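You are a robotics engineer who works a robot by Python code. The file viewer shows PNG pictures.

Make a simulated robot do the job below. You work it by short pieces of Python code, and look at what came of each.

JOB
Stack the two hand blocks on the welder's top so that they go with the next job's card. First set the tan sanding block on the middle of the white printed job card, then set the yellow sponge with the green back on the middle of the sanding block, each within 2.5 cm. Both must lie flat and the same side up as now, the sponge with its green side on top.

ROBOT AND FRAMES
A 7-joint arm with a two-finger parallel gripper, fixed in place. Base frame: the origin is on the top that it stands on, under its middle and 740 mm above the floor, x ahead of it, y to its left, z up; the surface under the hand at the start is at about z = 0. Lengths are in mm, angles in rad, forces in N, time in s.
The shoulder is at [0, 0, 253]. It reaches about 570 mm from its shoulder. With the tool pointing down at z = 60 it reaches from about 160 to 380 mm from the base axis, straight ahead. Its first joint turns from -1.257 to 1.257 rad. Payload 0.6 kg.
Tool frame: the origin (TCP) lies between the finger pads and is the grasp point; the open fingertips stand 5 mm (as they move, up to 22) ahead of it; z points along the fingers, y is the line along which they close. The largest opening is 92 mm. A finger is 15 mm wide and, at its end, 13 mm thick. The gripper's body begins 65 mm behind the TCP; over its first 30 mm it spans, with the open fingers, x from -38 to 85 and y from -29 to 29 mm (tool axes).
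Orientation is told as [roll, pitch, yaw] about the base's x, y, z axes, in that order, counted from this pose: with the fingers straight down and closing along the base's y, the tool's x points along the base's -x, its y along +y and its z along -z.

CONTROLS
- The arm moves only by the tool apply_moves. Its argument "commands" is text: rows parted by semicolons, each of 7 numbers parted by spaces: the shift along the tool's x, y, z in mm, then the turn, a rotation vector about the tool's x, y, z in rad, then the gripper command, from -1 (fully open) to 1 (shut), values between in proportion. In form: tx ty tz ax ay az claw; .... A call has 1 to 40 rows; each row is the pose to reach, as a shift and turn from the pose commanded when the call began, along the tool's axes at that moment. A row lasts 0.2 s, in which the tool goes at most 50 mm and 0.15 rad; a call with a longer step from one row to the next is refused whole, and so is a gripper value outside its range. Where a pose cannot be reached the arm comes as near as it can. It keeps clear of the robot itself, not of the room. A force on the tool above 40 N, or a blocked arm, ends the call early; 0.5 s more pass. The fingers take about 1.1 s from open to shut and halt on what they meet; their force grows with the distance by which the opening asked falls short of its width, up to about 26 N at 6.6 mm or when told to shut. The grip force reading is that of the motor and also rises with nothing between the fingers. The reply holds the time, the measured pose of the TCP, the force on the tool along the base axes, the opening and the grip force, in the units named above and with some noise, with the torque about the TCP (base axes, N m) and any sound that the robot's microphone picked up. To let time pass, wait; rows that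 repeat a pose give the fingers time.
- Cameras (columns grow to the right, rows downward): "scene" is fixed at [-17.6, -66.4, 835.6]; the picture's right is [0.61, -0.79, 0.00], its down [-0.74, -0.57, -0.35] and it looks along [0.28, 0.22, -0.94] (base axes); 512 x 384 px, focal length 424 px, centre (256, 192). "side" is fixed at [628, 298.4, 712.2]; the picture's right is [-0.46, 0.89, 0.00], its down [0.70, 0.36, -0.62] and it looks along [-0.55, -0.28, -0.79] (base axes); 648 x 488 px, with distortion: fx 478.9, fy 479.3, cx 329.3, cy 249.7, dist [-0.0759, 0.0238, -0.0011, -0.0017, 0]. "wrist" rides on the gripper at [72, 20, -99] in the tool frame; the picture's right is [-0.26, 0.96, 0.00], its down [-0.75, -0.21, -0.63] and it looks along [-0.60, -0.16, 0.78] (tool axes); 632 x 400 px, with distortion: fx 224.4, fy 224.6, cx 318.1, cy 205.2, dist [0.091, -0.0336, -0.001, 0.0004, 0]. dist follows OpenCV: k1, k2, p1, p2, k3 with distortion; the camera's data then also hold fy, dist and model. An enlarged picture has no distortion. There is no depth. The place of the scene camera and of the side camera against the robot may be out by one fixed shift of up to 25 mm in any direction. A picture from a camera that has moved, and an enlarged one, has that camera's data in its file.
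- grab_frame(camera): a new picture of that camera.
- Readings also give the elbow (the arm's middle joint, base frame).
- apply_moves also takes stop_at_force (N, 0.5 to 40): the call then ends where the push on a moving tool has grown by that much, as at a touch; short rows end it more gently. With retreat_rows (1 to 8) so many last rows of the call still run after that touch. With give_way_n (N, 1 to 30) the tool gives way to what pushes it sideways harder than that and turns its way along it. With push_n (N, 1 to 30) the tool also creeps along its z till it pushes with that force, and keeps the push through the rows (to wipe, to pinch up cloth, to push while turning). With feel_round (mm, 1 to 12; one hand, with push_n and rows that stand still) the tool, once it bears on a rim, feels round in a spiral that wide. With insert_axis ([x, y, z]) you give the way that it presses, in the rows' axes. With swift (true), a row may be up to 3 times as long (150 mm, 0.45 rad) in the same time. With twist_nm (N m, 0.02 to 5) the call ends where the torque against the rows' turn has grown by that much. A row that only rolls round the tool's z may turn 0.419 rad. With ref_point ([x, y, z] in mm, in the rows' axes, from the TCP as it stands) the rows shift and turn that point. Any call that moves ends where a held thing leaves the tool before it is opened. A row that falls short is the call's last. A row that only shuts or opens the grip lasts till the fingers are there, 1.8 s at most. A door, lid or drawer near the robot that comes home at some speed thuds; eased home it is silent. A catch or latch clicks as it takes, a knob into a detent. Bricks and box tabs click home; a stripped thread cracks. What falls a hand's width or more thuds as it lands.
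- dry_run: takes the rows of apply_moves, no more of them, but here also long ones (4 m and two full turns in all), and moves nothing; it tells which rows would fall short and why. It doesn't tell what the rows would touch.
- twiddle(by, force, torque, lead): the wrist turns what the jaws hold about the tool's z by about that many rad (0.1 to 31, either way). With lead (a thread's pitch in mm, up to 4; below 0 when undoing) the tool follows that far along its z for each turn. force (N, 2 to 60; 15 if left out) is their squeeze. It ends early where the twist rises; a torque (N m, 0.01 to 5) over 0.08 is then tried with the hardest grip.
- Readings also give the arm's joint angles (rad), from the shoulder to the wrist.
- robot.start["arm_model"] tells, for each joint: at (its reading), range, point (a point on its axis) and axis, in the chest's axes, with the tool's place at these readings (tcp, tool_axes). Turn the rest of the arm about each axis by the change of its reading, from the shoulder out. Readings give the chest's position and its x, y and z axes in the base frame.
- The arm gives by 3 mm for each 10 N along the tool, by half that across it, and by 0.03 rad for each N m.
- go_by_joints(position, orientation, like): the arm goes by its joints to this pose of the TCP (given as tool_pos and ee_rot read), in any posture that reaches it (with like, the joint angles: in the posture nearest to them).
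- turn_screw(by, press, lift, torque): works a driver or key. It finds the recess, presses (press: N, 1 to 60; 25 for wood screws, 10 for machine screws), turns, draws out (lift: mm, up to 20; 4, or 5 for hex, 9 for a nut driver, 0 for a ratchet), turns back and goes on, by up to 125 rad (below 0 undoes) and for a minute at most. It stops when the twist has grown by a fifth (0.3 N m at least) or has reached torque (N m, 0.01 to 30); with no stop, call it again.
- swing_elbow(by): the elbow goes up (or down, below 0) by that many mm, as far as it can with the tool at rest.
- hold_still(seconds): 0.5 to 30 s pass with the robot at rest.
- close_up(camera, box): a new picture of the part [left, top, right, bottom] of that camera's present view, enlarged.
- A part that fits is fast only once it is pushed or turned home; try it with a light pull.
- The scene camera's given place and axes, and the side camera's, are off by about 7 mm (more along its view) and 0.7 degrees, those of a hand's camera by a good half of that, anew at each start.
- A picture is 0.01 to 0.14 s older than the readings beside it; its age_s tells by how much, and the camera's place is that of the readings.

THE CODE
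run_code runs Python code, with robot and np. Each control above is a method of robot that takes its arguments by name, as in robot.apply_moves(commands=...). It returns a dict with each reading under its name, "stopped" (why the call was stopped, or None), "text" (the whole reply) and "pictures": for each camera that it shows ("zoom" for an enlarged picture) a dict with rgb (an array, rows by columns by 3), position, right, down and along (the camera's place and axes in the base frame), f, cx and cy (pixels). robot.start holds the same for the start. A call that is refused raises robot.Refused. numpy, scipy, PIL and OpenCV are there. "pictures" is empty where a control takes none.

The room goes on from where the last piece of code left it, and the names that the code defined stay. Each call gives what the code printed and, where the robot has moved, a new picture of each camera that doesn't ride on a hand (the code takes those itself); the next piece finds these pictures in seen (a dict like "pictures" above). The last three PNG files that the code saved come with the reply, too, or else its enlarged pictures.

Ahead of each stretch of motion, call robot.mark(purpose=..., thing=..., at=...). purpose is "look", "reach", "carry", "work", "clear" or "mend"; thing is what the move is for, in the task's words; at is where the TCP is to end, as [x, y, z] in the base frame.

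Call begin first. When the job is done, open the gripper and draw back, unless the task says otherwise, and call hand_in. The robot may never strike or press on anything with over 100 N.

Request:
begin()

```text
The code runs in /workdir/runs/start0.
t: 0.0
tool_pos: [175.0, 205.2, 277.2]
ee_rot: [0.001, 0.0, -0.001]
ft_force: [-0.8, 0.4, 0.0]
wrist_torque: [0.03, 0.01, 0.0]
opening: 92.2
grip_force: 0.1
joint angles: [-0.866, 0.321, 0.0, 1.187, -0.005, 1.632, 0.871]
elbow: [50.9, 62.2, 426.4]
chest position: [-0.0, -0.4, 252.9]
chest axes: [[1.0, -0.0004, 0.0], [0.0004, 1.0, 0.0], [0.0, 0.0, 1.0]]
at 0 s; pictures: scene, side
```

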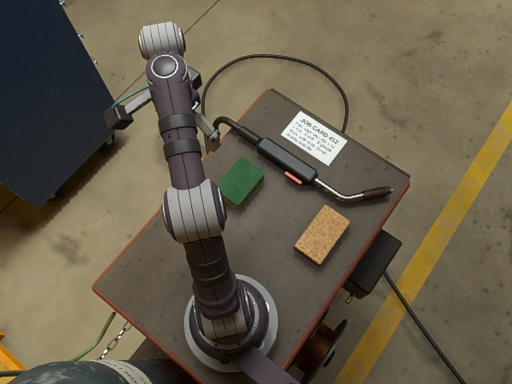

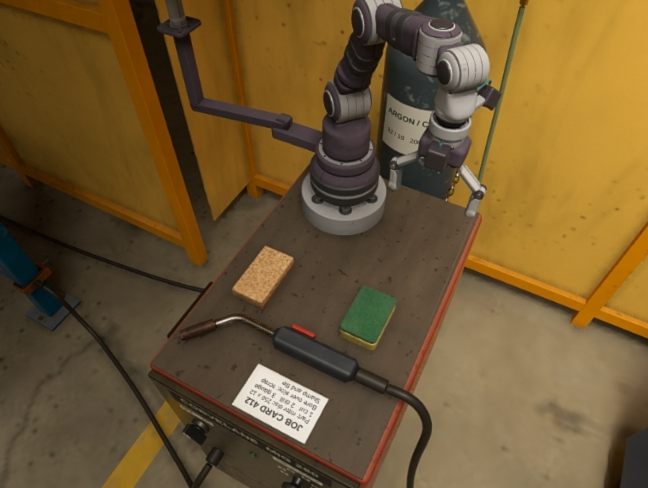

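```python
from PIL import Image
import cv2
print(robot.start.keys())
print(robot.start['arm_model'])
for k,v in robot.start['pictures'].items():
    print(k,{a:b for a,b in v.items() if a!='rgb'})
w=robot.grab_frame(camera='wrist')
print(w['text'])
W0=w['pictures']['wrist']
print({a:b for a,b in W0.items() if a!='rgb'})
Image.fromarray(W0['rgb']).resize((1264,800),Image.LANCZOS).save('w0.png')
z1=robot.close_up(camera='scene',box=[200,90,400,280])['pictures']['zoom']
z2=robot.close_up(camera='side',box=[200,230,440,460])['pictures']['zoom']
for z in (z1,z2): print(z['rgb'].shape,{a:b for a,b in z.items() if a!='rgb'})
Image.fromarray(z1['rgb']).save('z1.png');Image.fromarray(z2['rgb']).save('z2.png')
```

```text
dict_keys(['stopped', 'text', 't', 'tool_pos', 'ee_rot', 'ft_force', 'wrist_torque', 'opening', 'grip_force', 'joint angles', 'elbow', 'chest position', 'chest axes', 'pictures', 'arm_model'])
{'at': [-0.86551, 0.32097, 0.0007, 1.1877, -0.00471, 1.63223, 0.87127], 'range': [[-1.20428, 1.20428], [-1.46608, 2.05949], [-2.56563, 2.56563], [0.03491, 2.56563], [-1.46608, 1.46608], [-2.00713, 2.00713], [-3.00197, 3.00197]], 'point': [[0.0, 0.0, -103.0], [0.0, 0.0, 0.0], [11.7, 13.7, 54.1], [52.7, 62.0, 173.2], [144.2, 169.6, 204.7], [174.5, 205.5, 207.6], [174.5, 205.6, 149.6]], 'axis': [[0.0, 0.0, -1.0], [-0.7614, 0.6483, 0.0], [0.2045, 0.2402, 0.949], [-0.7619, 0.6477, 0.0002], [0.0401, 0.0476, -0.9981], [-0.765, 0.6441, -0.0001], [0.0006, 0.0006, -1.0]], 'slides': [False, False, False, False, False, False, False], 'tcp': [174.6, 205.6, 23.6], 'tool_axes': [[-1.0, 0.0003, -0.0006], [0.0003, 1.0, 0.0006], [0.0006, 0.0006, -1.0]]}
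scene {'position': array([-17.6, -66.4, 835.6]), 'right': array([ 0.6129, -0.7901,  0.    ]), 'down': array([-0.7395, -0.5737, -0.3523]), 'along': array([ 0.2784,  0.2159, -0.9359]), 'f': 424.4, 'cx': 256.0, 'cy': 192.0, 'age_s': 0.081}
wrist {'position': array([101.5, 225. , 373.9]), 'right': array([2.632e-01, 9.648e-01, 4.000e-04]), 'down': array([ 0.7519, -0.2054,  0.6264]), 'along': array([ 0.6044, -0.1646, -0.7795]), 'f': 224.4, 'cx': 318.1, 'cy': 205.2, 'fy': 224.6, 'dist': array([ 0.091 , -0.0336, -0.001 ,  0.0004,  0.    ]), 'model': 'radial', 'age_s': 0.029}
side {'position': array([628. , 298.4, 712.2]), 'right': array([-0.4565,  0.8897,  0.    ]), 'down': array([ 0.6987,  0.3585, -0.6191]), 'along': array([-0.5509, -0.2826, -0.7853]), 'f': 478.9, 'cx': 329.3, 'cy': 249.7, 'fy': 479.3, 'dist': array([-0.0759,  0.0238, -0.0011, -0.0017,  0.    ]), 'model': 'radial', 'age_s': 0.118}
taken
{'position': array([101.5, 225. , 373.9]), 'right': array([2.632e-01, 9.648e-01, 4.000e-04]), 'down': array([ 0.7519, -0.2054,  0.6264]), 'along': array([ 0.6044, -0.1646, -0.7795]), 'f': 224.4, 'cx': 318.1, 'cy': 205.2, 'fy': 224.6, 'dist': array([ 0.091 , -0.0336, -0.001 ,  0.0004,  0.    ]), 'model': 'radial', 'age_s': 0.029}
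(384, 512, 3) {'position': array([-17.6, -66.4, 835.6]), 'right': array([ 0.6129, -0.7901,  0.    ]), 'down': array([-0.7395, -0.5737, -0.3523]), 'along': array([ 0.2784,  0.2159, -0.9359]), 'f': 857.8, 'cx': 167.1, 'cy': 206.1, 'age_s': 0.081}
(488, 648, 3) {'position': array([628. , 298.4, 712.2]), 'right': array([-0.4565,  0.8897,  0.    ]), 'down': array([ 0.6987,  0.3585, -0.6191]), 'along': array([-0.5509, -0.2826, -0.7853]), 'f': 996.9, 'cx': 343.1, 'cy': 41.0, 'age_s': 0.118}
at 0 s; pictures: w0.png, z1.png, z2.png
```

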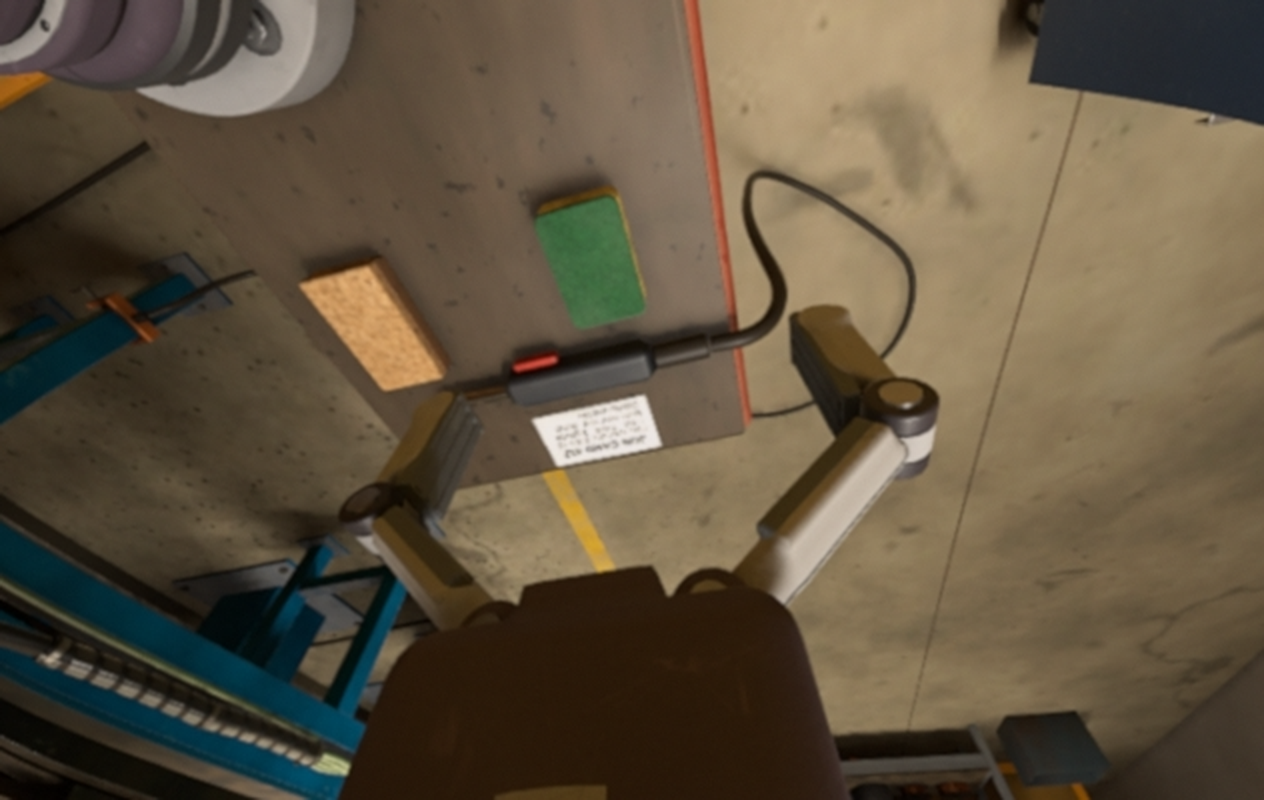

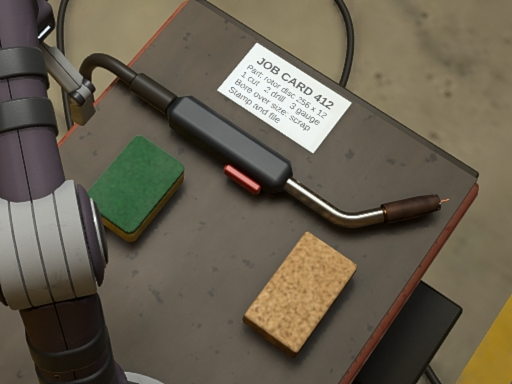

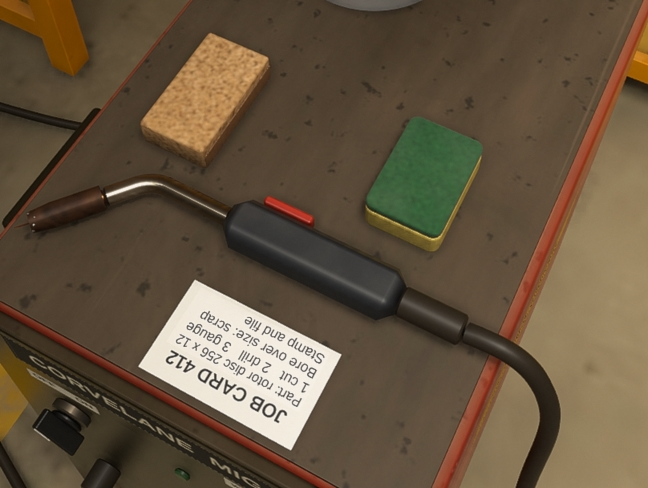

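```python
def cu(cam,box,name=None,s=2):
    z=robot.close_up(camera=cam,box=box)['pictures']['zoom']
    if name:
        im=Image.fromarray(z['rgb']); im.resize((im.width*s,im.height*s),Image.LANCZOS).save(name)
    return z
Zb_sc=cu('scene',[275,198,371,270],'a.png')
Zb_si=cu('side',[215,240,315,315],'b.png')
Zb_w=cu('wrist',[126,120,250,200],'c.png')
```

```text
at 0 s; pictures: a.png, b.png, c.png
```

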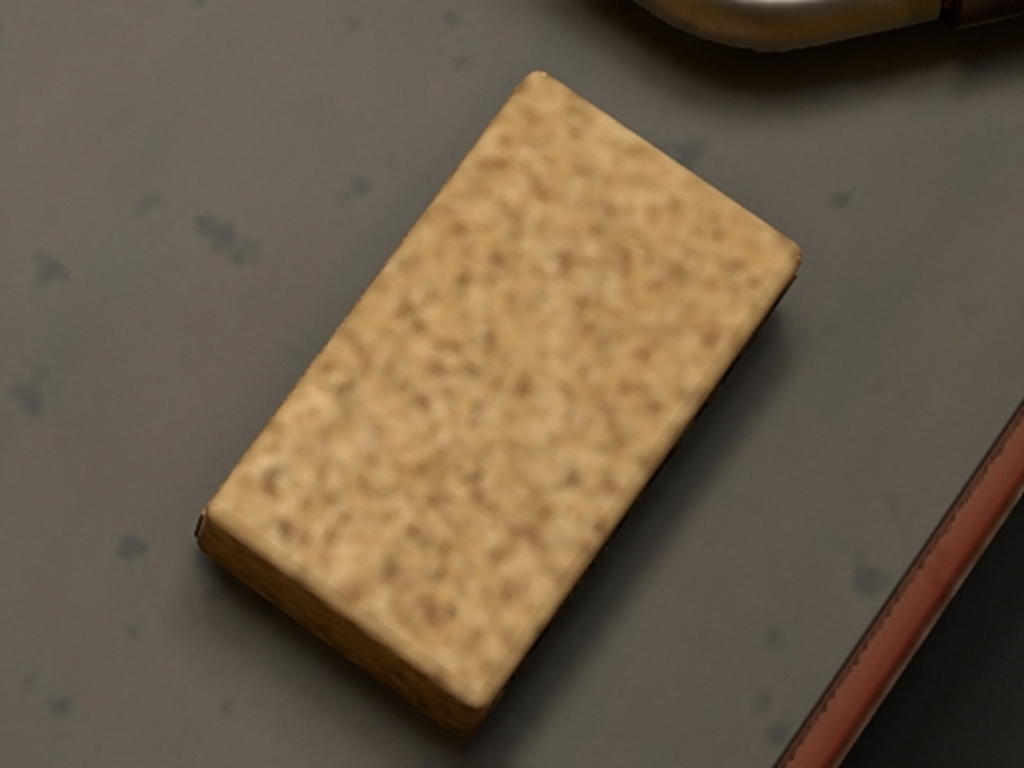

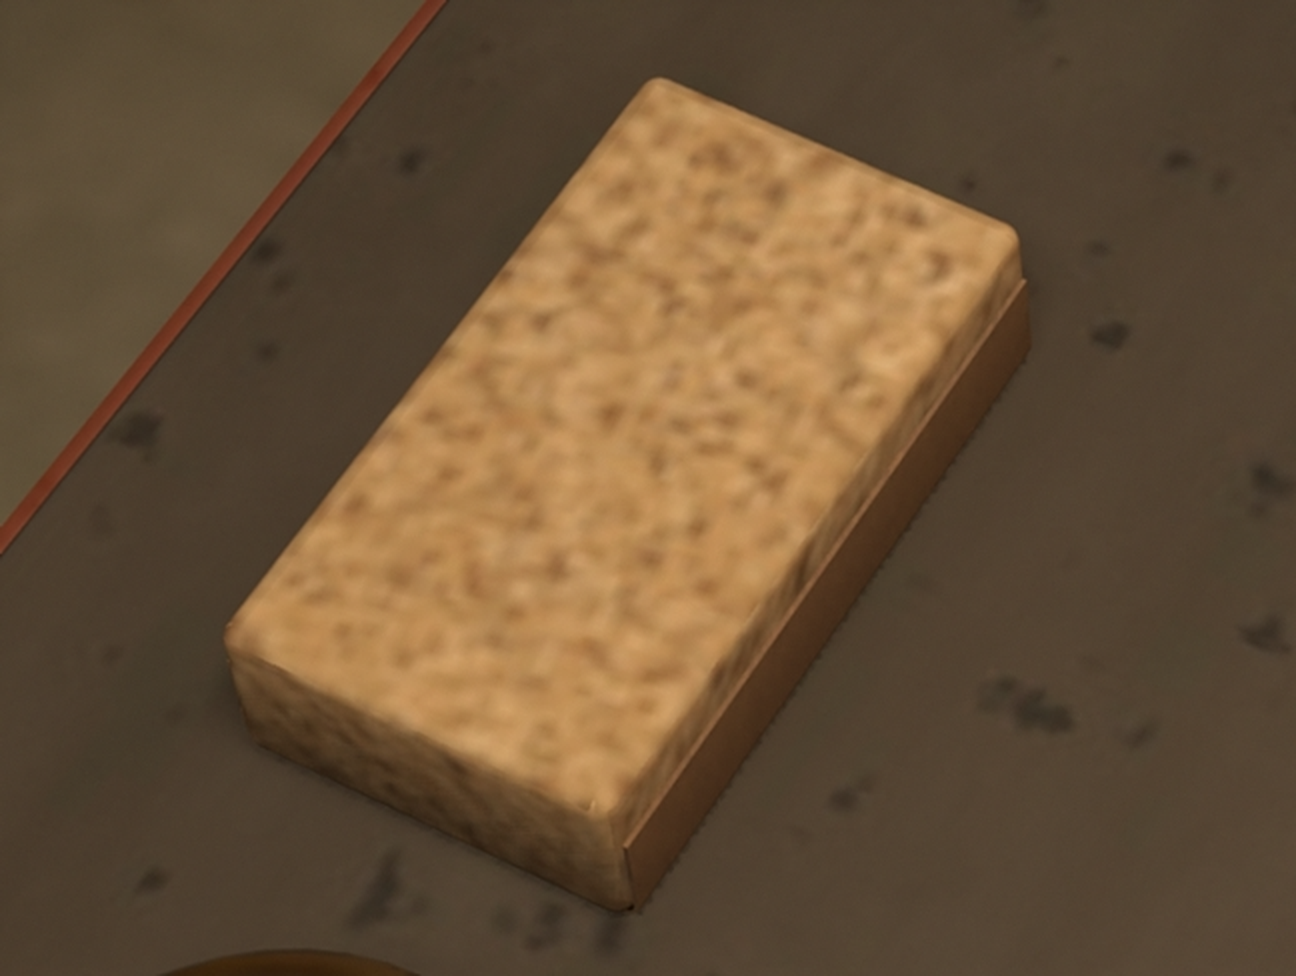

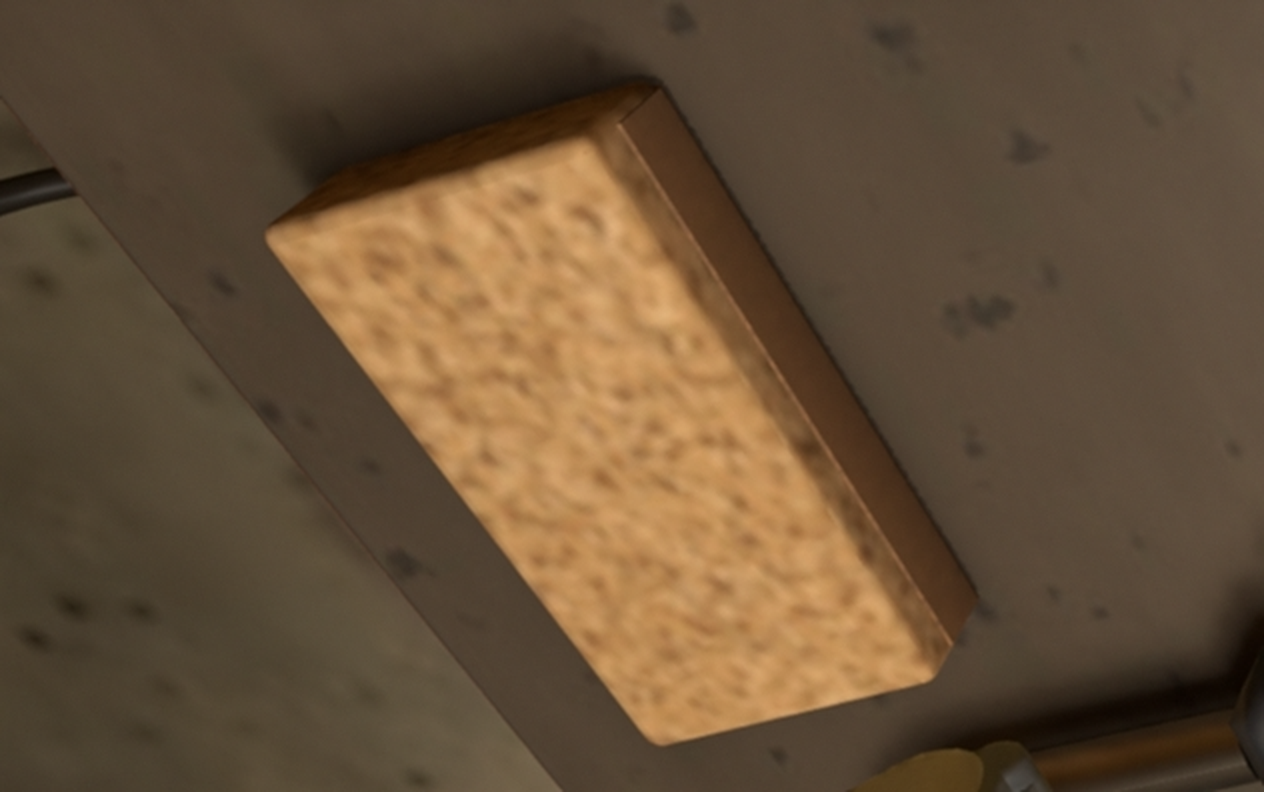

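```python
Zs_sc=cu('scene',[195,145,291,217],'a.png')
Zs_si=cu('side',[318,280,418,355],'b.png')
Zs_w=cu('wrist',[230,88,358,169],'c.png')
```

```text
at 0 s; pictures: a.png, b.png, c.png
```

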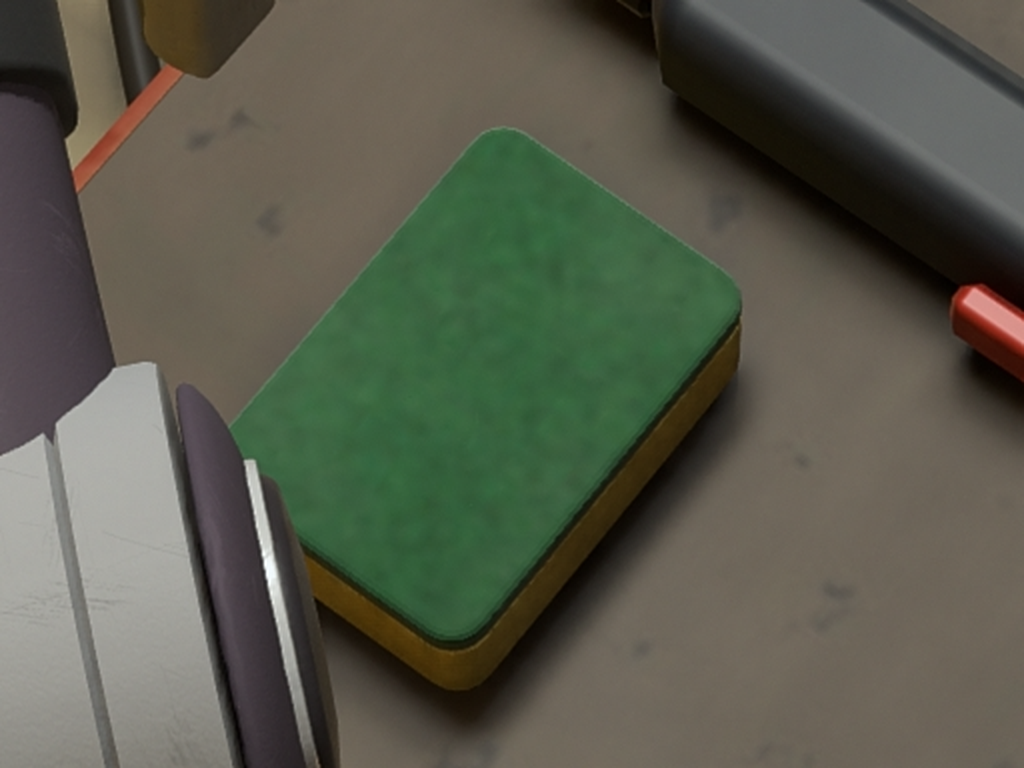

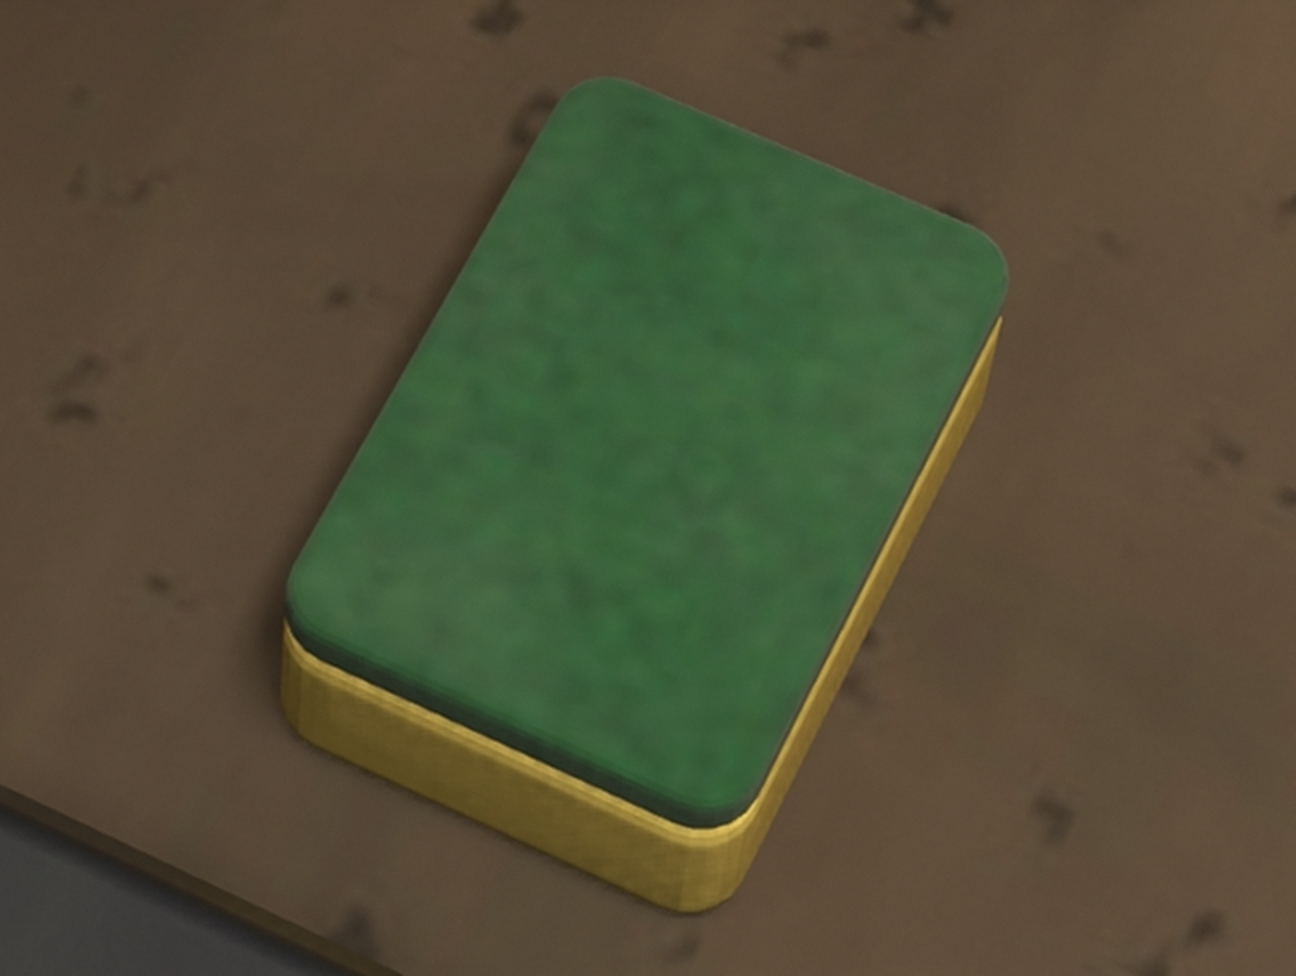

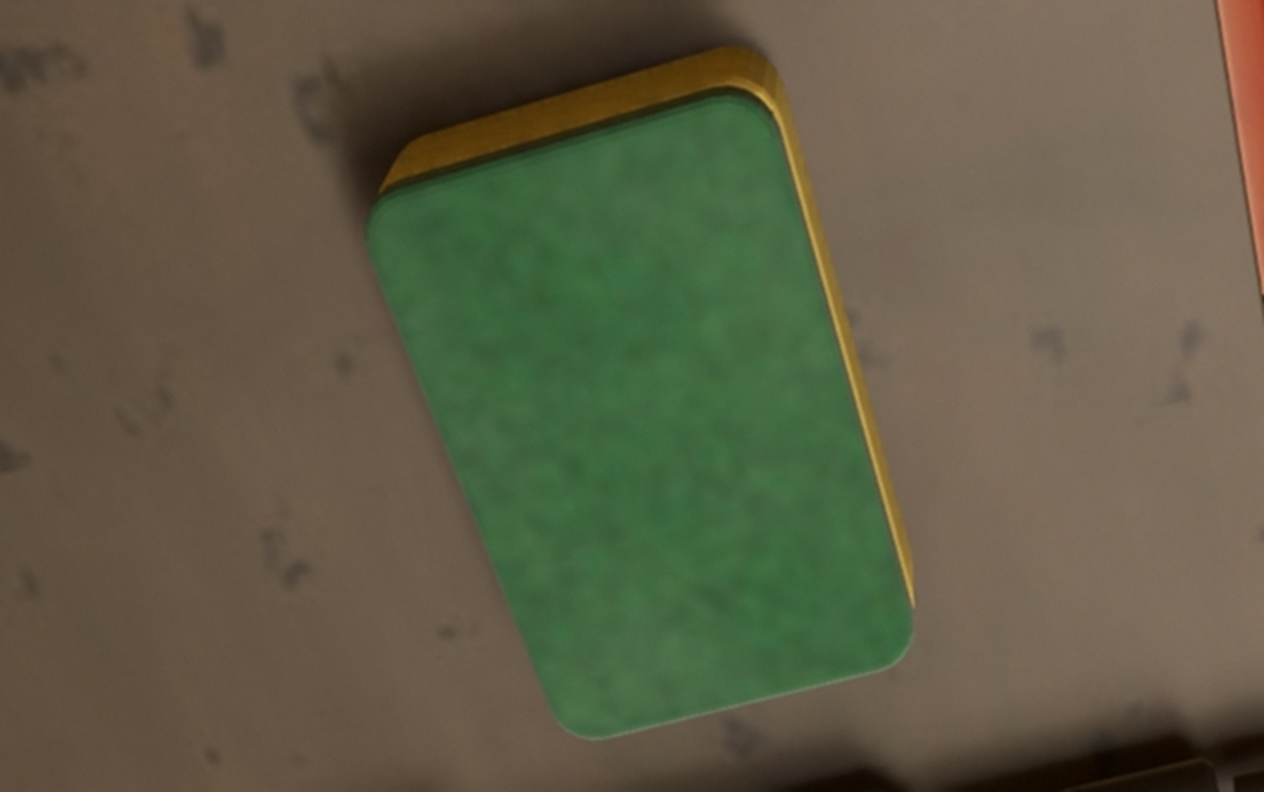

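```python
Zc_sc=cu('scene',[266,102,362,174],'a2.png')
Zc_si=cu('side',[220,358,340,448],'b2.png')
Zc_w=cu('wrist',[245,182,351,249],'c2.png')
```

```text
at 0 s; pictures: a2.png, b2.png, c2.png
```

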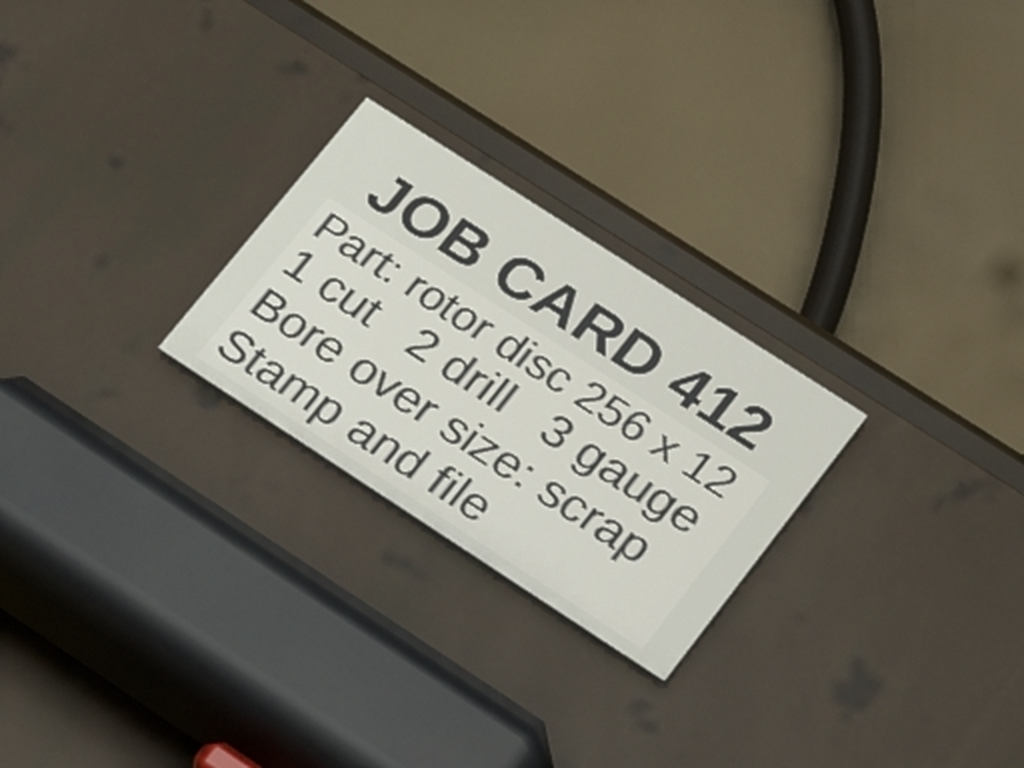

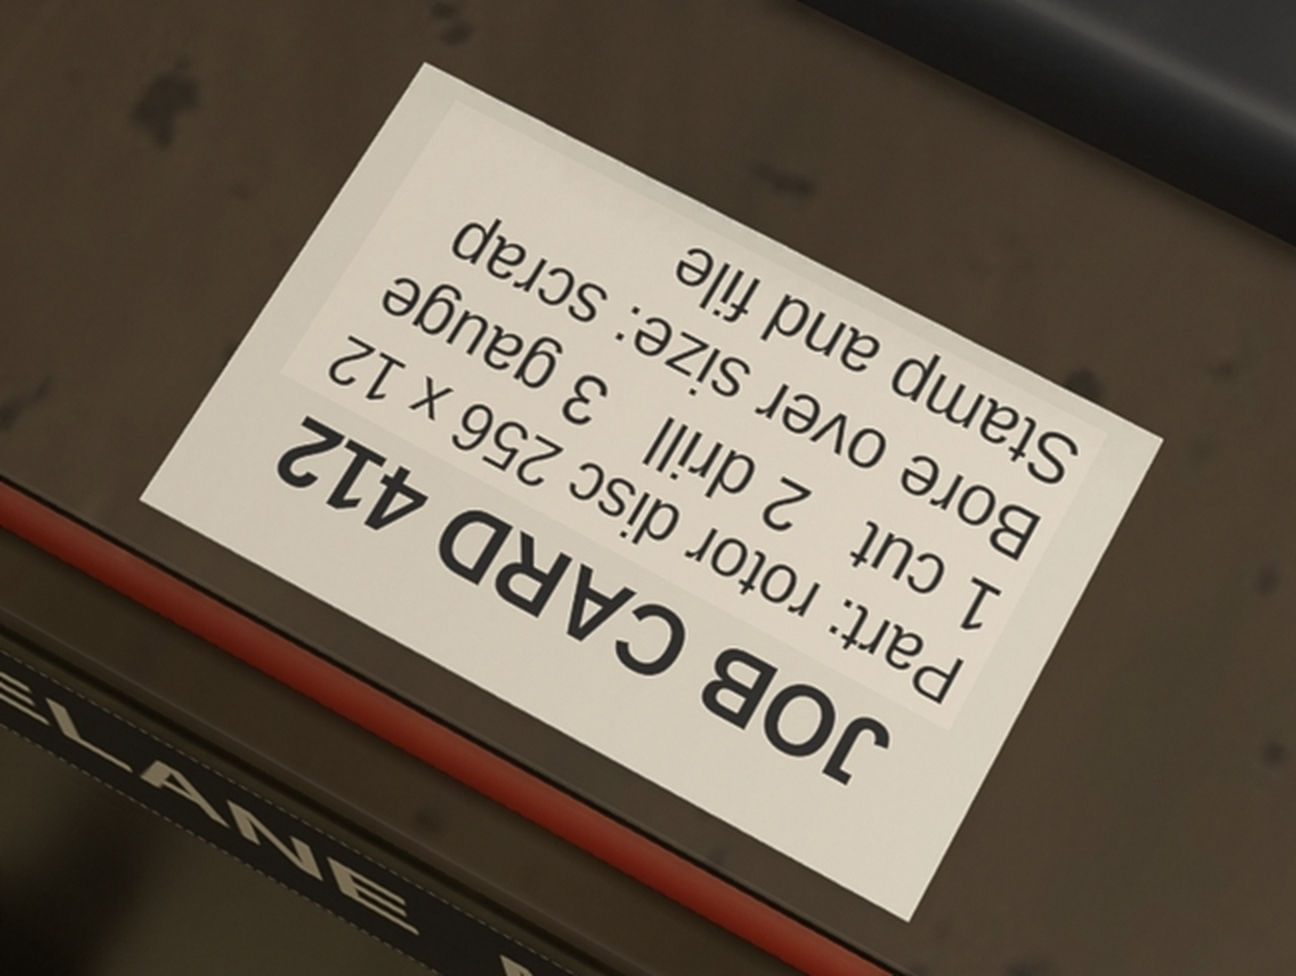

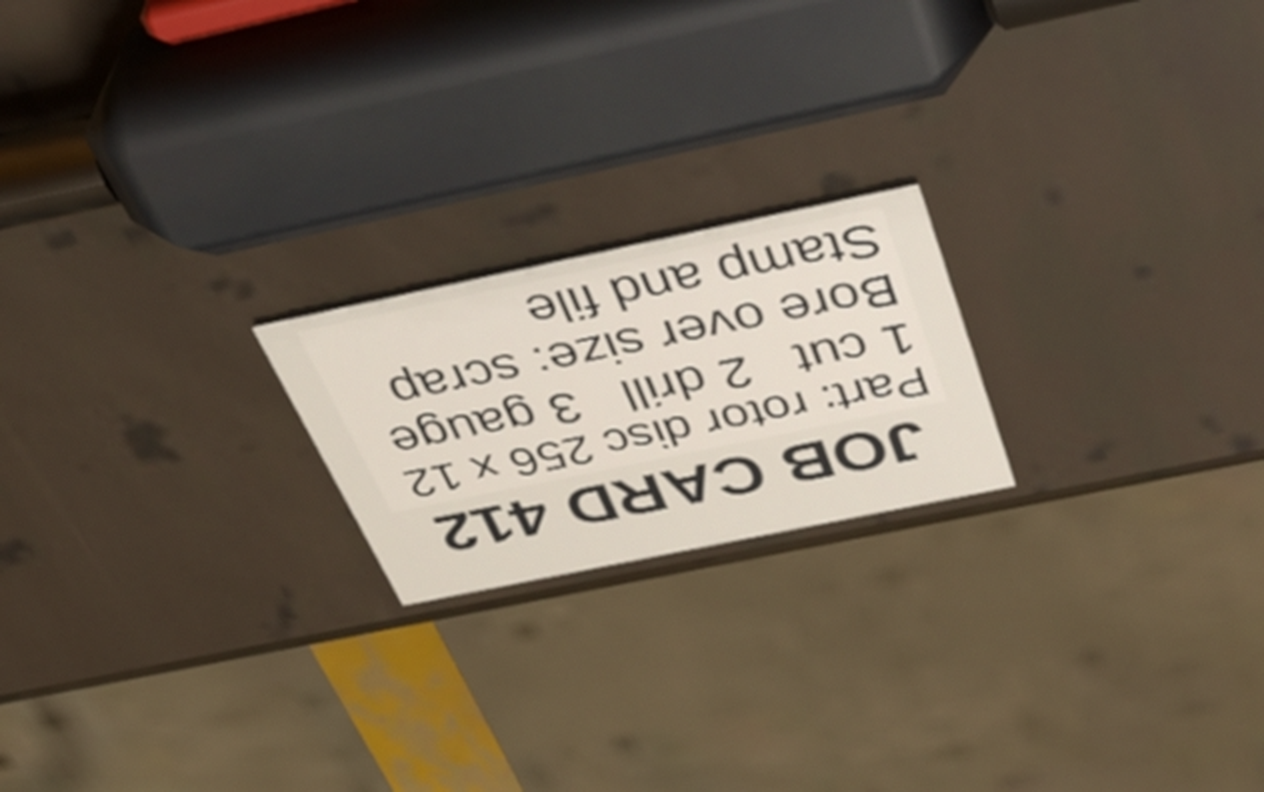

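```python
from scipy.spatial.transform import Rotation as Rot
from scipy.optimize import least_squares
np.set_printoptions(precision=2,suppress=True,linewidth=150)
def ray(z,uv,s=2):
    u,v=(uv[0]+.5)/s-.5,(uv[1]+.5)/s-.5
    d=z['along']+z['right']*(u-z['cx'])/z['f']+z['down']*(v-z['cy'])/z.get('fy',z['f'])
    return z['position'],d/np.linalg.norm(d)
def onz(z,uv,h,s=2):
    p,d=ray(z,uv,s); return p+d*(h-p[2])/d[2]
def tri(rs):
    A=sum(np.eye(3)-np.outer(d,d) for p,d in rs); b=sum((np.eye(3)-np.outer(d,d))@p for p,d in rs)
    x=np.linalg.solve(A,b); return x,[np.linalg.norm(np.cross(x-p,d)) for p,d in rs]
obs={
'cA':[(0,Zc_sc,(366,97)),(1,Zc_si,(909,921)),(2,Zc_w,(1016,485))],
'cB':[(0,Zc_sc,(867,416)),(1,Zc_si,(139,498)),(2,Zc_w,(403,605))],
'cC':[(0,Zc_sc,(665,680)),(1,Zc_si,(425,62)),(2,Zc_w,(252,327))],
'cD':[(0,Zc_sc,(159,347)),(1,Zc_si,(1163,439)),(2,Zc_w,(918,184))],
'bA':[(0,Zb_sc,(537,66)),(1,Zb_si,(612,818)),(2,Zb_w,(935,680))],
'bB':[(0,Zb_sc,(805,252)),(1,Zb_si,(222,643)),(2,Zb_w,(655,747))],
'bC':[(0,Zb_sc,(480,712)),(1,Zb_si,(655,73)),(2,Zb_w,(263,235))],
'bD':[(0,Zb_sc,(205,510)),(1,Zb_si,(1022,230)),(2,Zb_w,(592,135))],
'sA':[(0,Zs_sc,(500,112)),(1,Zs_si,(728,825)),(2,Zs_w,(922,660))],
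'sB':[(0,Zs_sc,(756,292)),(1,Zs_si,(272,608)),(2,Zs_w,(570,748))],
'sC':[(0,Zs_sc,(455,655)),(1,Zs_si,(585,60)),(2,Zs_w,(360,208))],
'sD':[(1,Zs_si,(1025,245)),(2,Zs_w,(765,88))],
't1':[(0,Zb_sc,(131,547)),(1,Zb_si,(1110,333)),(2,Zb_w,(680,18))],
't2':[(0,Zb_sc,(868,577)),(1,Zb_si,(138,430)),(2,Zb_w,(402,563))],
't3':[(0,Zb_sc,(840,199)),(1,Zb_si,(152,880)),(2,Zb_w,(778,755))],
't4':[(0,Zb_sc,(50,268)),(1,Zb_si,(1266,635)),(2,Zb_w,(1024,148))],
}
X0={}
for k,o in obs.items():
    x,e=tri([ray(z,uv) for c,z,uv in o]); X0[k]=x
    print(k,x,np.array(e),[onz(z,uv,0 if k[0] in 'ct' else 27)[:2] for c,z,uv in o])
keys=list(obs)
def res(p):
    r=[]
    cams=p[:18].reshape(3,6); sh=p[18:21]; X=p[21:].reshape(-1,3)
    for i,k in enumerate(keys):
        for c,z,uv in obs[k]:
            o,d=ray(z,uv); o=o+cams[c,:3]+(sh if c<2 else 0); d=Rot.from_rotvec(cams[c,3:]).apply(d)
            r+=list(np.cross(X[i]-o,d)/0.5)
        if k[0]=='t': r.append(X[i,2]/0.5)
        if k[0]=='c': r.append((X[i,2]-1)/0.7)
    for c in range(3):
        f=1 if c<2 else .55
        r+=list(cams[c,:3]/(4.5*f))+list(cams[c,3:]/(0.007*f))
    r+=list(sh/12)
    return np.array(r)
sol=least_squares(res,np.r_[np.zeros(21),np.concatenate([X0[k] for k in keys])])
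print(sol.cost); print(sol.x[:18].reshape(3,6)*[1,1,1,57,57,57],sol.x[18:21])
X=dict(zip(keys,sol.x[21:].reshape(-1,3)))
for g in 'cbs':
    P=np.array([X[g+a] for a in 'ABCD']); print(g,P,'centre',P.mean(0))
    l=(P[0]+P[1]-P[2]-P[3])/2; w_=(P[0]+P[3]-P[1]-P[2])/2
    print(np.linalg.norm(l),np.linalg.norm(w_),np.degrees(np.arctan2(l[1],l[0])),np.degrees(np.arctan2(-w_[0],w_[1])))
```

```text
cA [457.56 166.75 -11.93] [5.2  5.33 8.74] [array([447.34, 167.28]), array([463.24, 173.52]), array([448.97, 160.  ])]
cB [456.56  38.59  -9.59] [4.34 5.67 8.56] [array([449.13,  41.21]), array([462.58,  46.82]), array([448.67,  34.13])]
cC [380.02  38.48  -9.47] [3.45 5.95 8.35] [array([374.22,  40.44]), array([386.99,  47.24]), array([373.54,  34.19])]
cD [380.99 166.42 -12.28] [4.4  5.47 8.46] [array([372.37, 166.34]), array([387.78, 173.65]), array([374.03, 160.01])]
bA [291.63  -7.19  17.82] [1.77 6.94 8.24] [array([287.82,  -6.14]), array([300.38,   3.61]), array([286.32, -10.45])]
bB [291.76 -68.05  17.96] [1.8  6.63 7.93] [array([288.18, -66.27]), array([300.9 , -56.88]), array([286.13, -69.95])]
bC [182.46 -68.    19.26] [0.45 6.58 6.9 ] [array([180.5 , -67.55]), array([192.15, -57.18]), array([179.4 , -69.99])]
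bD [182.47  -7.03  17.5 ] [0.85 6.16 6.81] [array([180.18,  -6.88]), array([192.71,   3.24]), array([178.99,  -8.43])]
sA [275.64 194.98  15.55] [3.39 5.35 7.86] [array([269.6 , 194.05]), array([283.34, 201.8 ]), array([271.39, 188.34])]
sB [274.73 130.78  18.1 ] [2.73 6.02 7.85] [array([269.84, 130.74]), array([281.95, 138.74]), array([271.46, 125.18])]
sC [179.77 131.01  17.4 ] [2.34 5.96 7.44] [array([175.92, 130.43]), array([188.66, 139.14]), array([178.3 , 126.02])]
sD [180.62 194.17  14.39] [6.56 6.56] [array([188.9 , 202.55]), array([178.26, 188.9 ])]
t1 [175.08   1.5  -10.28] [1.28 6.51 7.43] [array([172.54,   1.92]), array([185.9 ,  12.03]), array([171.69,  -0.62])]
t2 [ 254.47 -112.51   -8.21] [1.72 6.12 7.47] [array([ 252.51, -110.5 ]), array([ 263.49, -101.91]), array([ 249.07, -113.81])]
t3 [315.31 -68.08  -9.44] [2.36 6.09 7.83] [array([311.46, -65.73]), array([323.86, -57.65]), array([308.96, -69.7 ])]
t4 [210.5   46.11 -11.5 ] [1.97 6.65 8.08] [array([206.9 ,  46.46]), array([221.19,  56.47]), array([206.36,  42.96])]
13.649321027980847
[[ 2.62  3.31  0.23  0.19 -0.23 -0.67]
 [-3.42 -4.32 -0.16 -0.02  0.19  0.16]
 [ 0.24  0.31  2.32  0.   -0.09  0.22]] [-5.68 -7.2   0.47]
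c [[451.99 161.3    0.81]
 [451.87  34.76   1.04]
 [376.33  34.78   1.16]
 [376.51 161.12   0.89]] centre [414.17  97.99   0.98]
75.5094538067604 126.4402382988894 0.05965746908823509 -0.06601498383984554
b [[289.25 -10.49  27.25]
 [289.47 -71.04  26.57]
 [181.24 -70.92  27.69]
 [181.33 -10.19  26.91]] centre [235.32 -40.66  27.11]
108.07494181351325 60.63748385690962 -0.11126981681163382 0.0629696440037526
s [[272.7  189.3   29.44]
 [272.12 126.23  30.28]
 [178.73 126.66  30.22]
 [178.94 189.69  30.53]] centre [225.62 157.97  30.12]
93.5788712949048 63.05730051582456 -0.2519051179388004 -0.3566363102527345
at 0 s; pictures: none, as the robot has not moved
```

```python
Zt_sc=cu('scene',[235,95,375,200],'a.png')
Zt_si=cu('side',[200,310,400,460],'b.png')
Zg_si=cu('side',[340,50,580,230],'c.png')
```

```text
at 0 s; pictures: a.png, b.png, c.png
```

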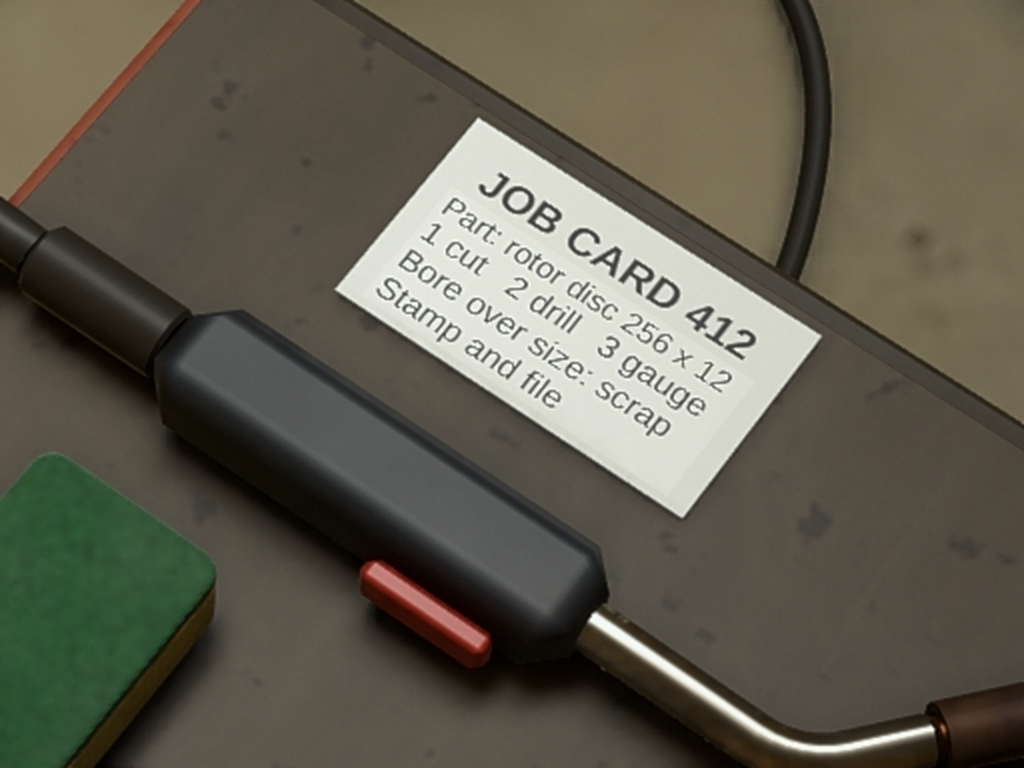

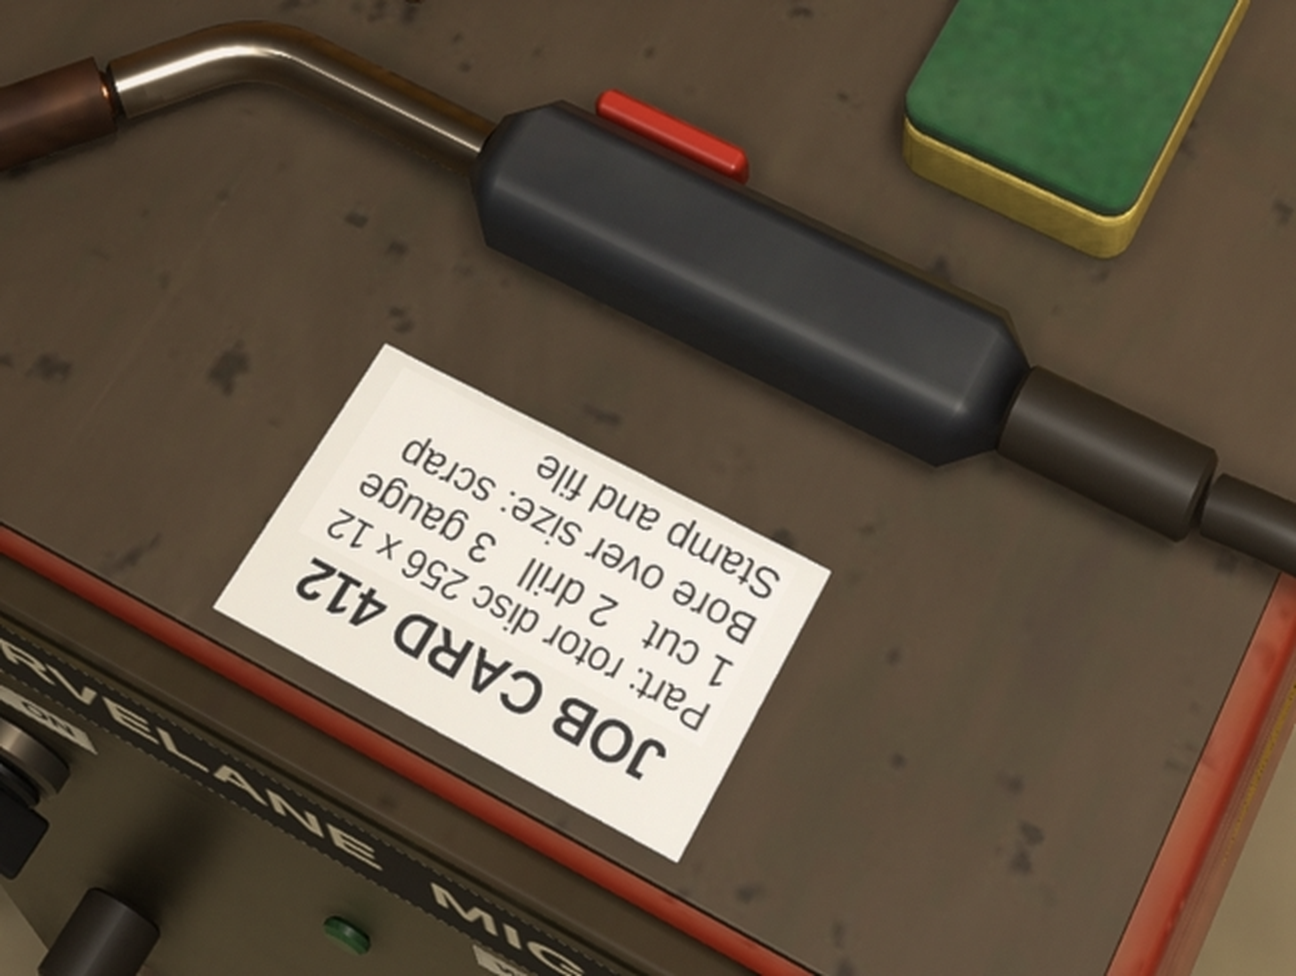

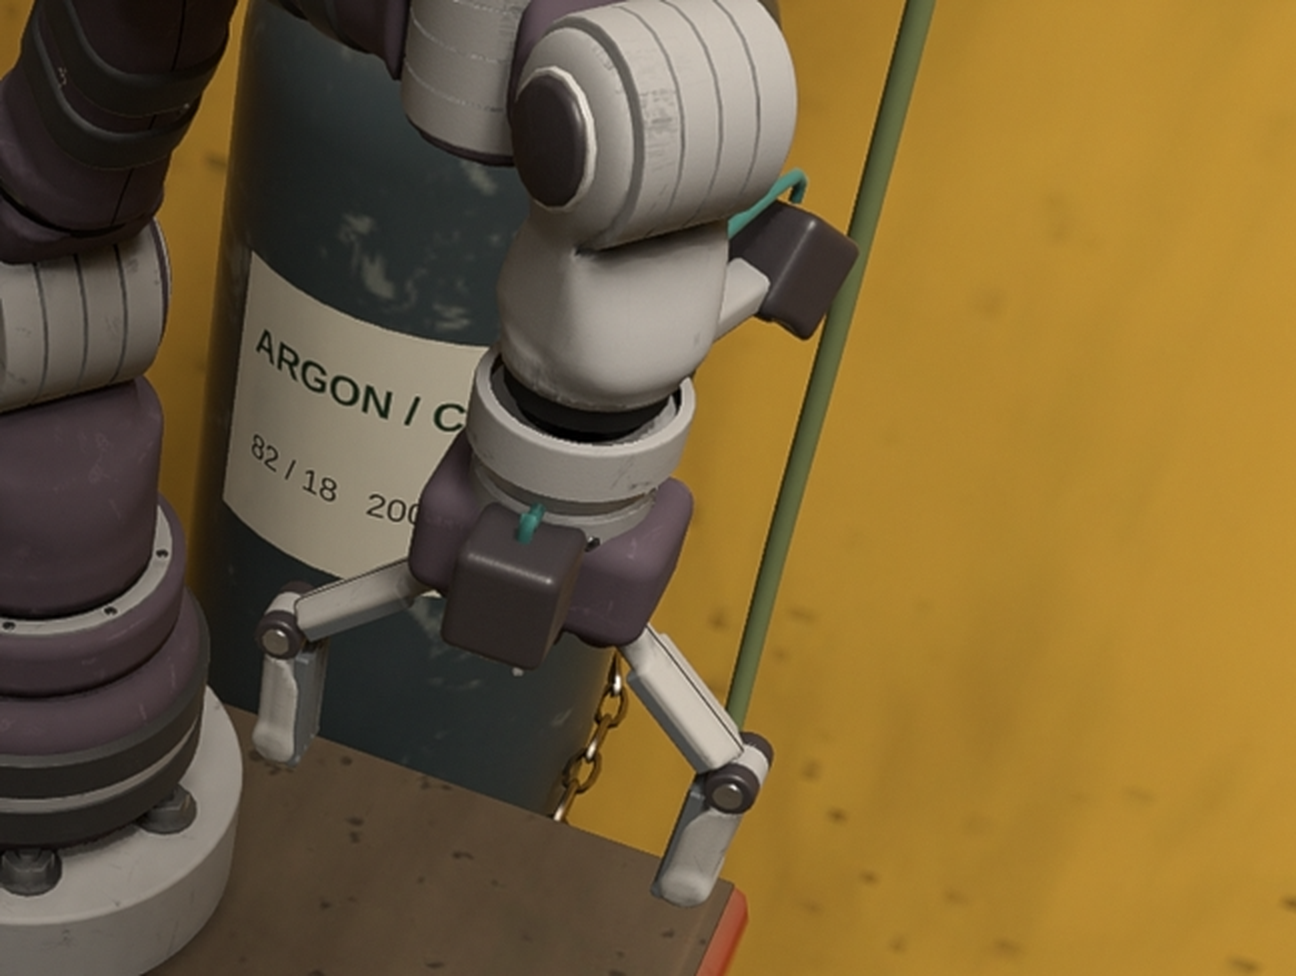

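```python
cams=sol.x[:18].reshape(3,6).copy(); sh=sol.x[18:21].copy()
def cray(c,z,uv,s=2):
    o,d=ray(z,uv,s); return o+cams[c,:3]+(sh if c<2 else 0),Rot.from_rotvec(cams[c,3:]).apply(d)
def conz(c,z,uv,h,s=2):
    p,d=cray(c,z,uv,s); return p+d*(h-p[2])/d[2]
print('handle top far corner +y',tri([cray(0,Zt_sc,(235,327)),cray(1,Zt_si,(958,405))]))
print('handle top near corner +y',tri([cray(0,Zt_sc,(198,357)),cray(1,Zt_si,(995,335))]))
print('neck',tri([cray(0,Zt_sc,(592,625)),cray(1,Zt_si,(484,150))]))
print('cable',tri([cray(0,Zt_sc,(35,255)),cray(1,Zt_si,(1205,500))]))
print('handle far bottom',conz(1,Zt_si,(936,466),6),conz(1,Zt_si,(488,244),6))
print('handle far top',conz(0,Zt_sc,(243,310),30),conz(0,Zt_sc,(600,546),30))
print('edge',conz(1,Zt_si,(500,800),0),conz(0,Zt_sc,(640,208),0))
print('neck near',conz(0,Zb_sc,(760,50),16),conz(0,Zb_sc,(680,25),16))
R0=np.diag([-1.,1,-1])
def Rof(rpy): return Rot.from_euler('xyz',rpy).as_matrix()@R0
cmd_p=np.array([175.,205.2,277.2]); cmd_R=Rof([0,0,0])
def rows(ps):
    out=[]
    for p,rpy,g in ps:
        t=cmd_R.T@(np.array(p,float)-cmd_p); a=Rot.from_matrix(cmd_R.T@Rof(rpy)).as_rotvec()
        out.append(' '.join('%.4f'%x for x in [*t,*a,g]))
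    return '; '.join(out)
print(Rof([0,-.3,0])[:,2])
for th in (12,15,18,21,24):
  for p in ([414,98,22],[407,98,22]):
    r=robot.dry_run(commands=rows([([p[0],p[1],100],[0,-np.radians(th),0],-1),(p,[0,-np.radians(th),0],-1)]))
    print(th,p,r['text'])
```

```text
handle top far corner +y (array([335.85, 172.23,  25.6 ]), [np.float64(1.8590161586904825), np.float64(1.859016158690488)])
handle top near corner +y (array([318.53, 173.23,  32.2 ]), [np.float64(2.1023415591238233), np.float64(2.1023415591239134)])
neck (array([325.1 ,  34.5 ,  17.73]), [np.float64(0.30172623837981616), np.float64(0.30172623837986556)])
cable (array([324.82, 235.44,  15.15]), [np.float64(0.58549537476329), np.float64(0.5854953747633426)])
handle far bottom [343.43 172.73   6.  ] [342.82  44.95   6.  ]
handle far top [340.65 170.73  30.  ] [341.2   45.04  30.  ]
edge [458.72 118.31   0.  ] [456.12 103.42   0.  ]
neck near [322.34 -42.37  16.  ] [317.35 -27.32  16.  ]
[ 0.3   0.   -0.96]
12 [414, 98, 22] would fall short: row 1, 2 (row 1: the arm is stretched; short by 12.0 mm and 0.0 rad; no clear posture reaches the last pose from here; it does with the tool turned by [0.175, -0.192, 0.035] rad about the base axes)
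12 [407, 98, 22] every row is in reach
15 [414, 98, 22] every row is in reach
15 [407, 98, 22] every row is in reach
18 [414, 98, 22] every row is in reach
18 [407, 98, 22] every row is in reach
21 [414, 98, 22] every row is in reach
21 [407, 98, 22] every row is in reach
24 [414, 98, 22] every row is in reach
24 [407, 98, 22] every row is in reach
at 0 s; pictures: scene, side
```

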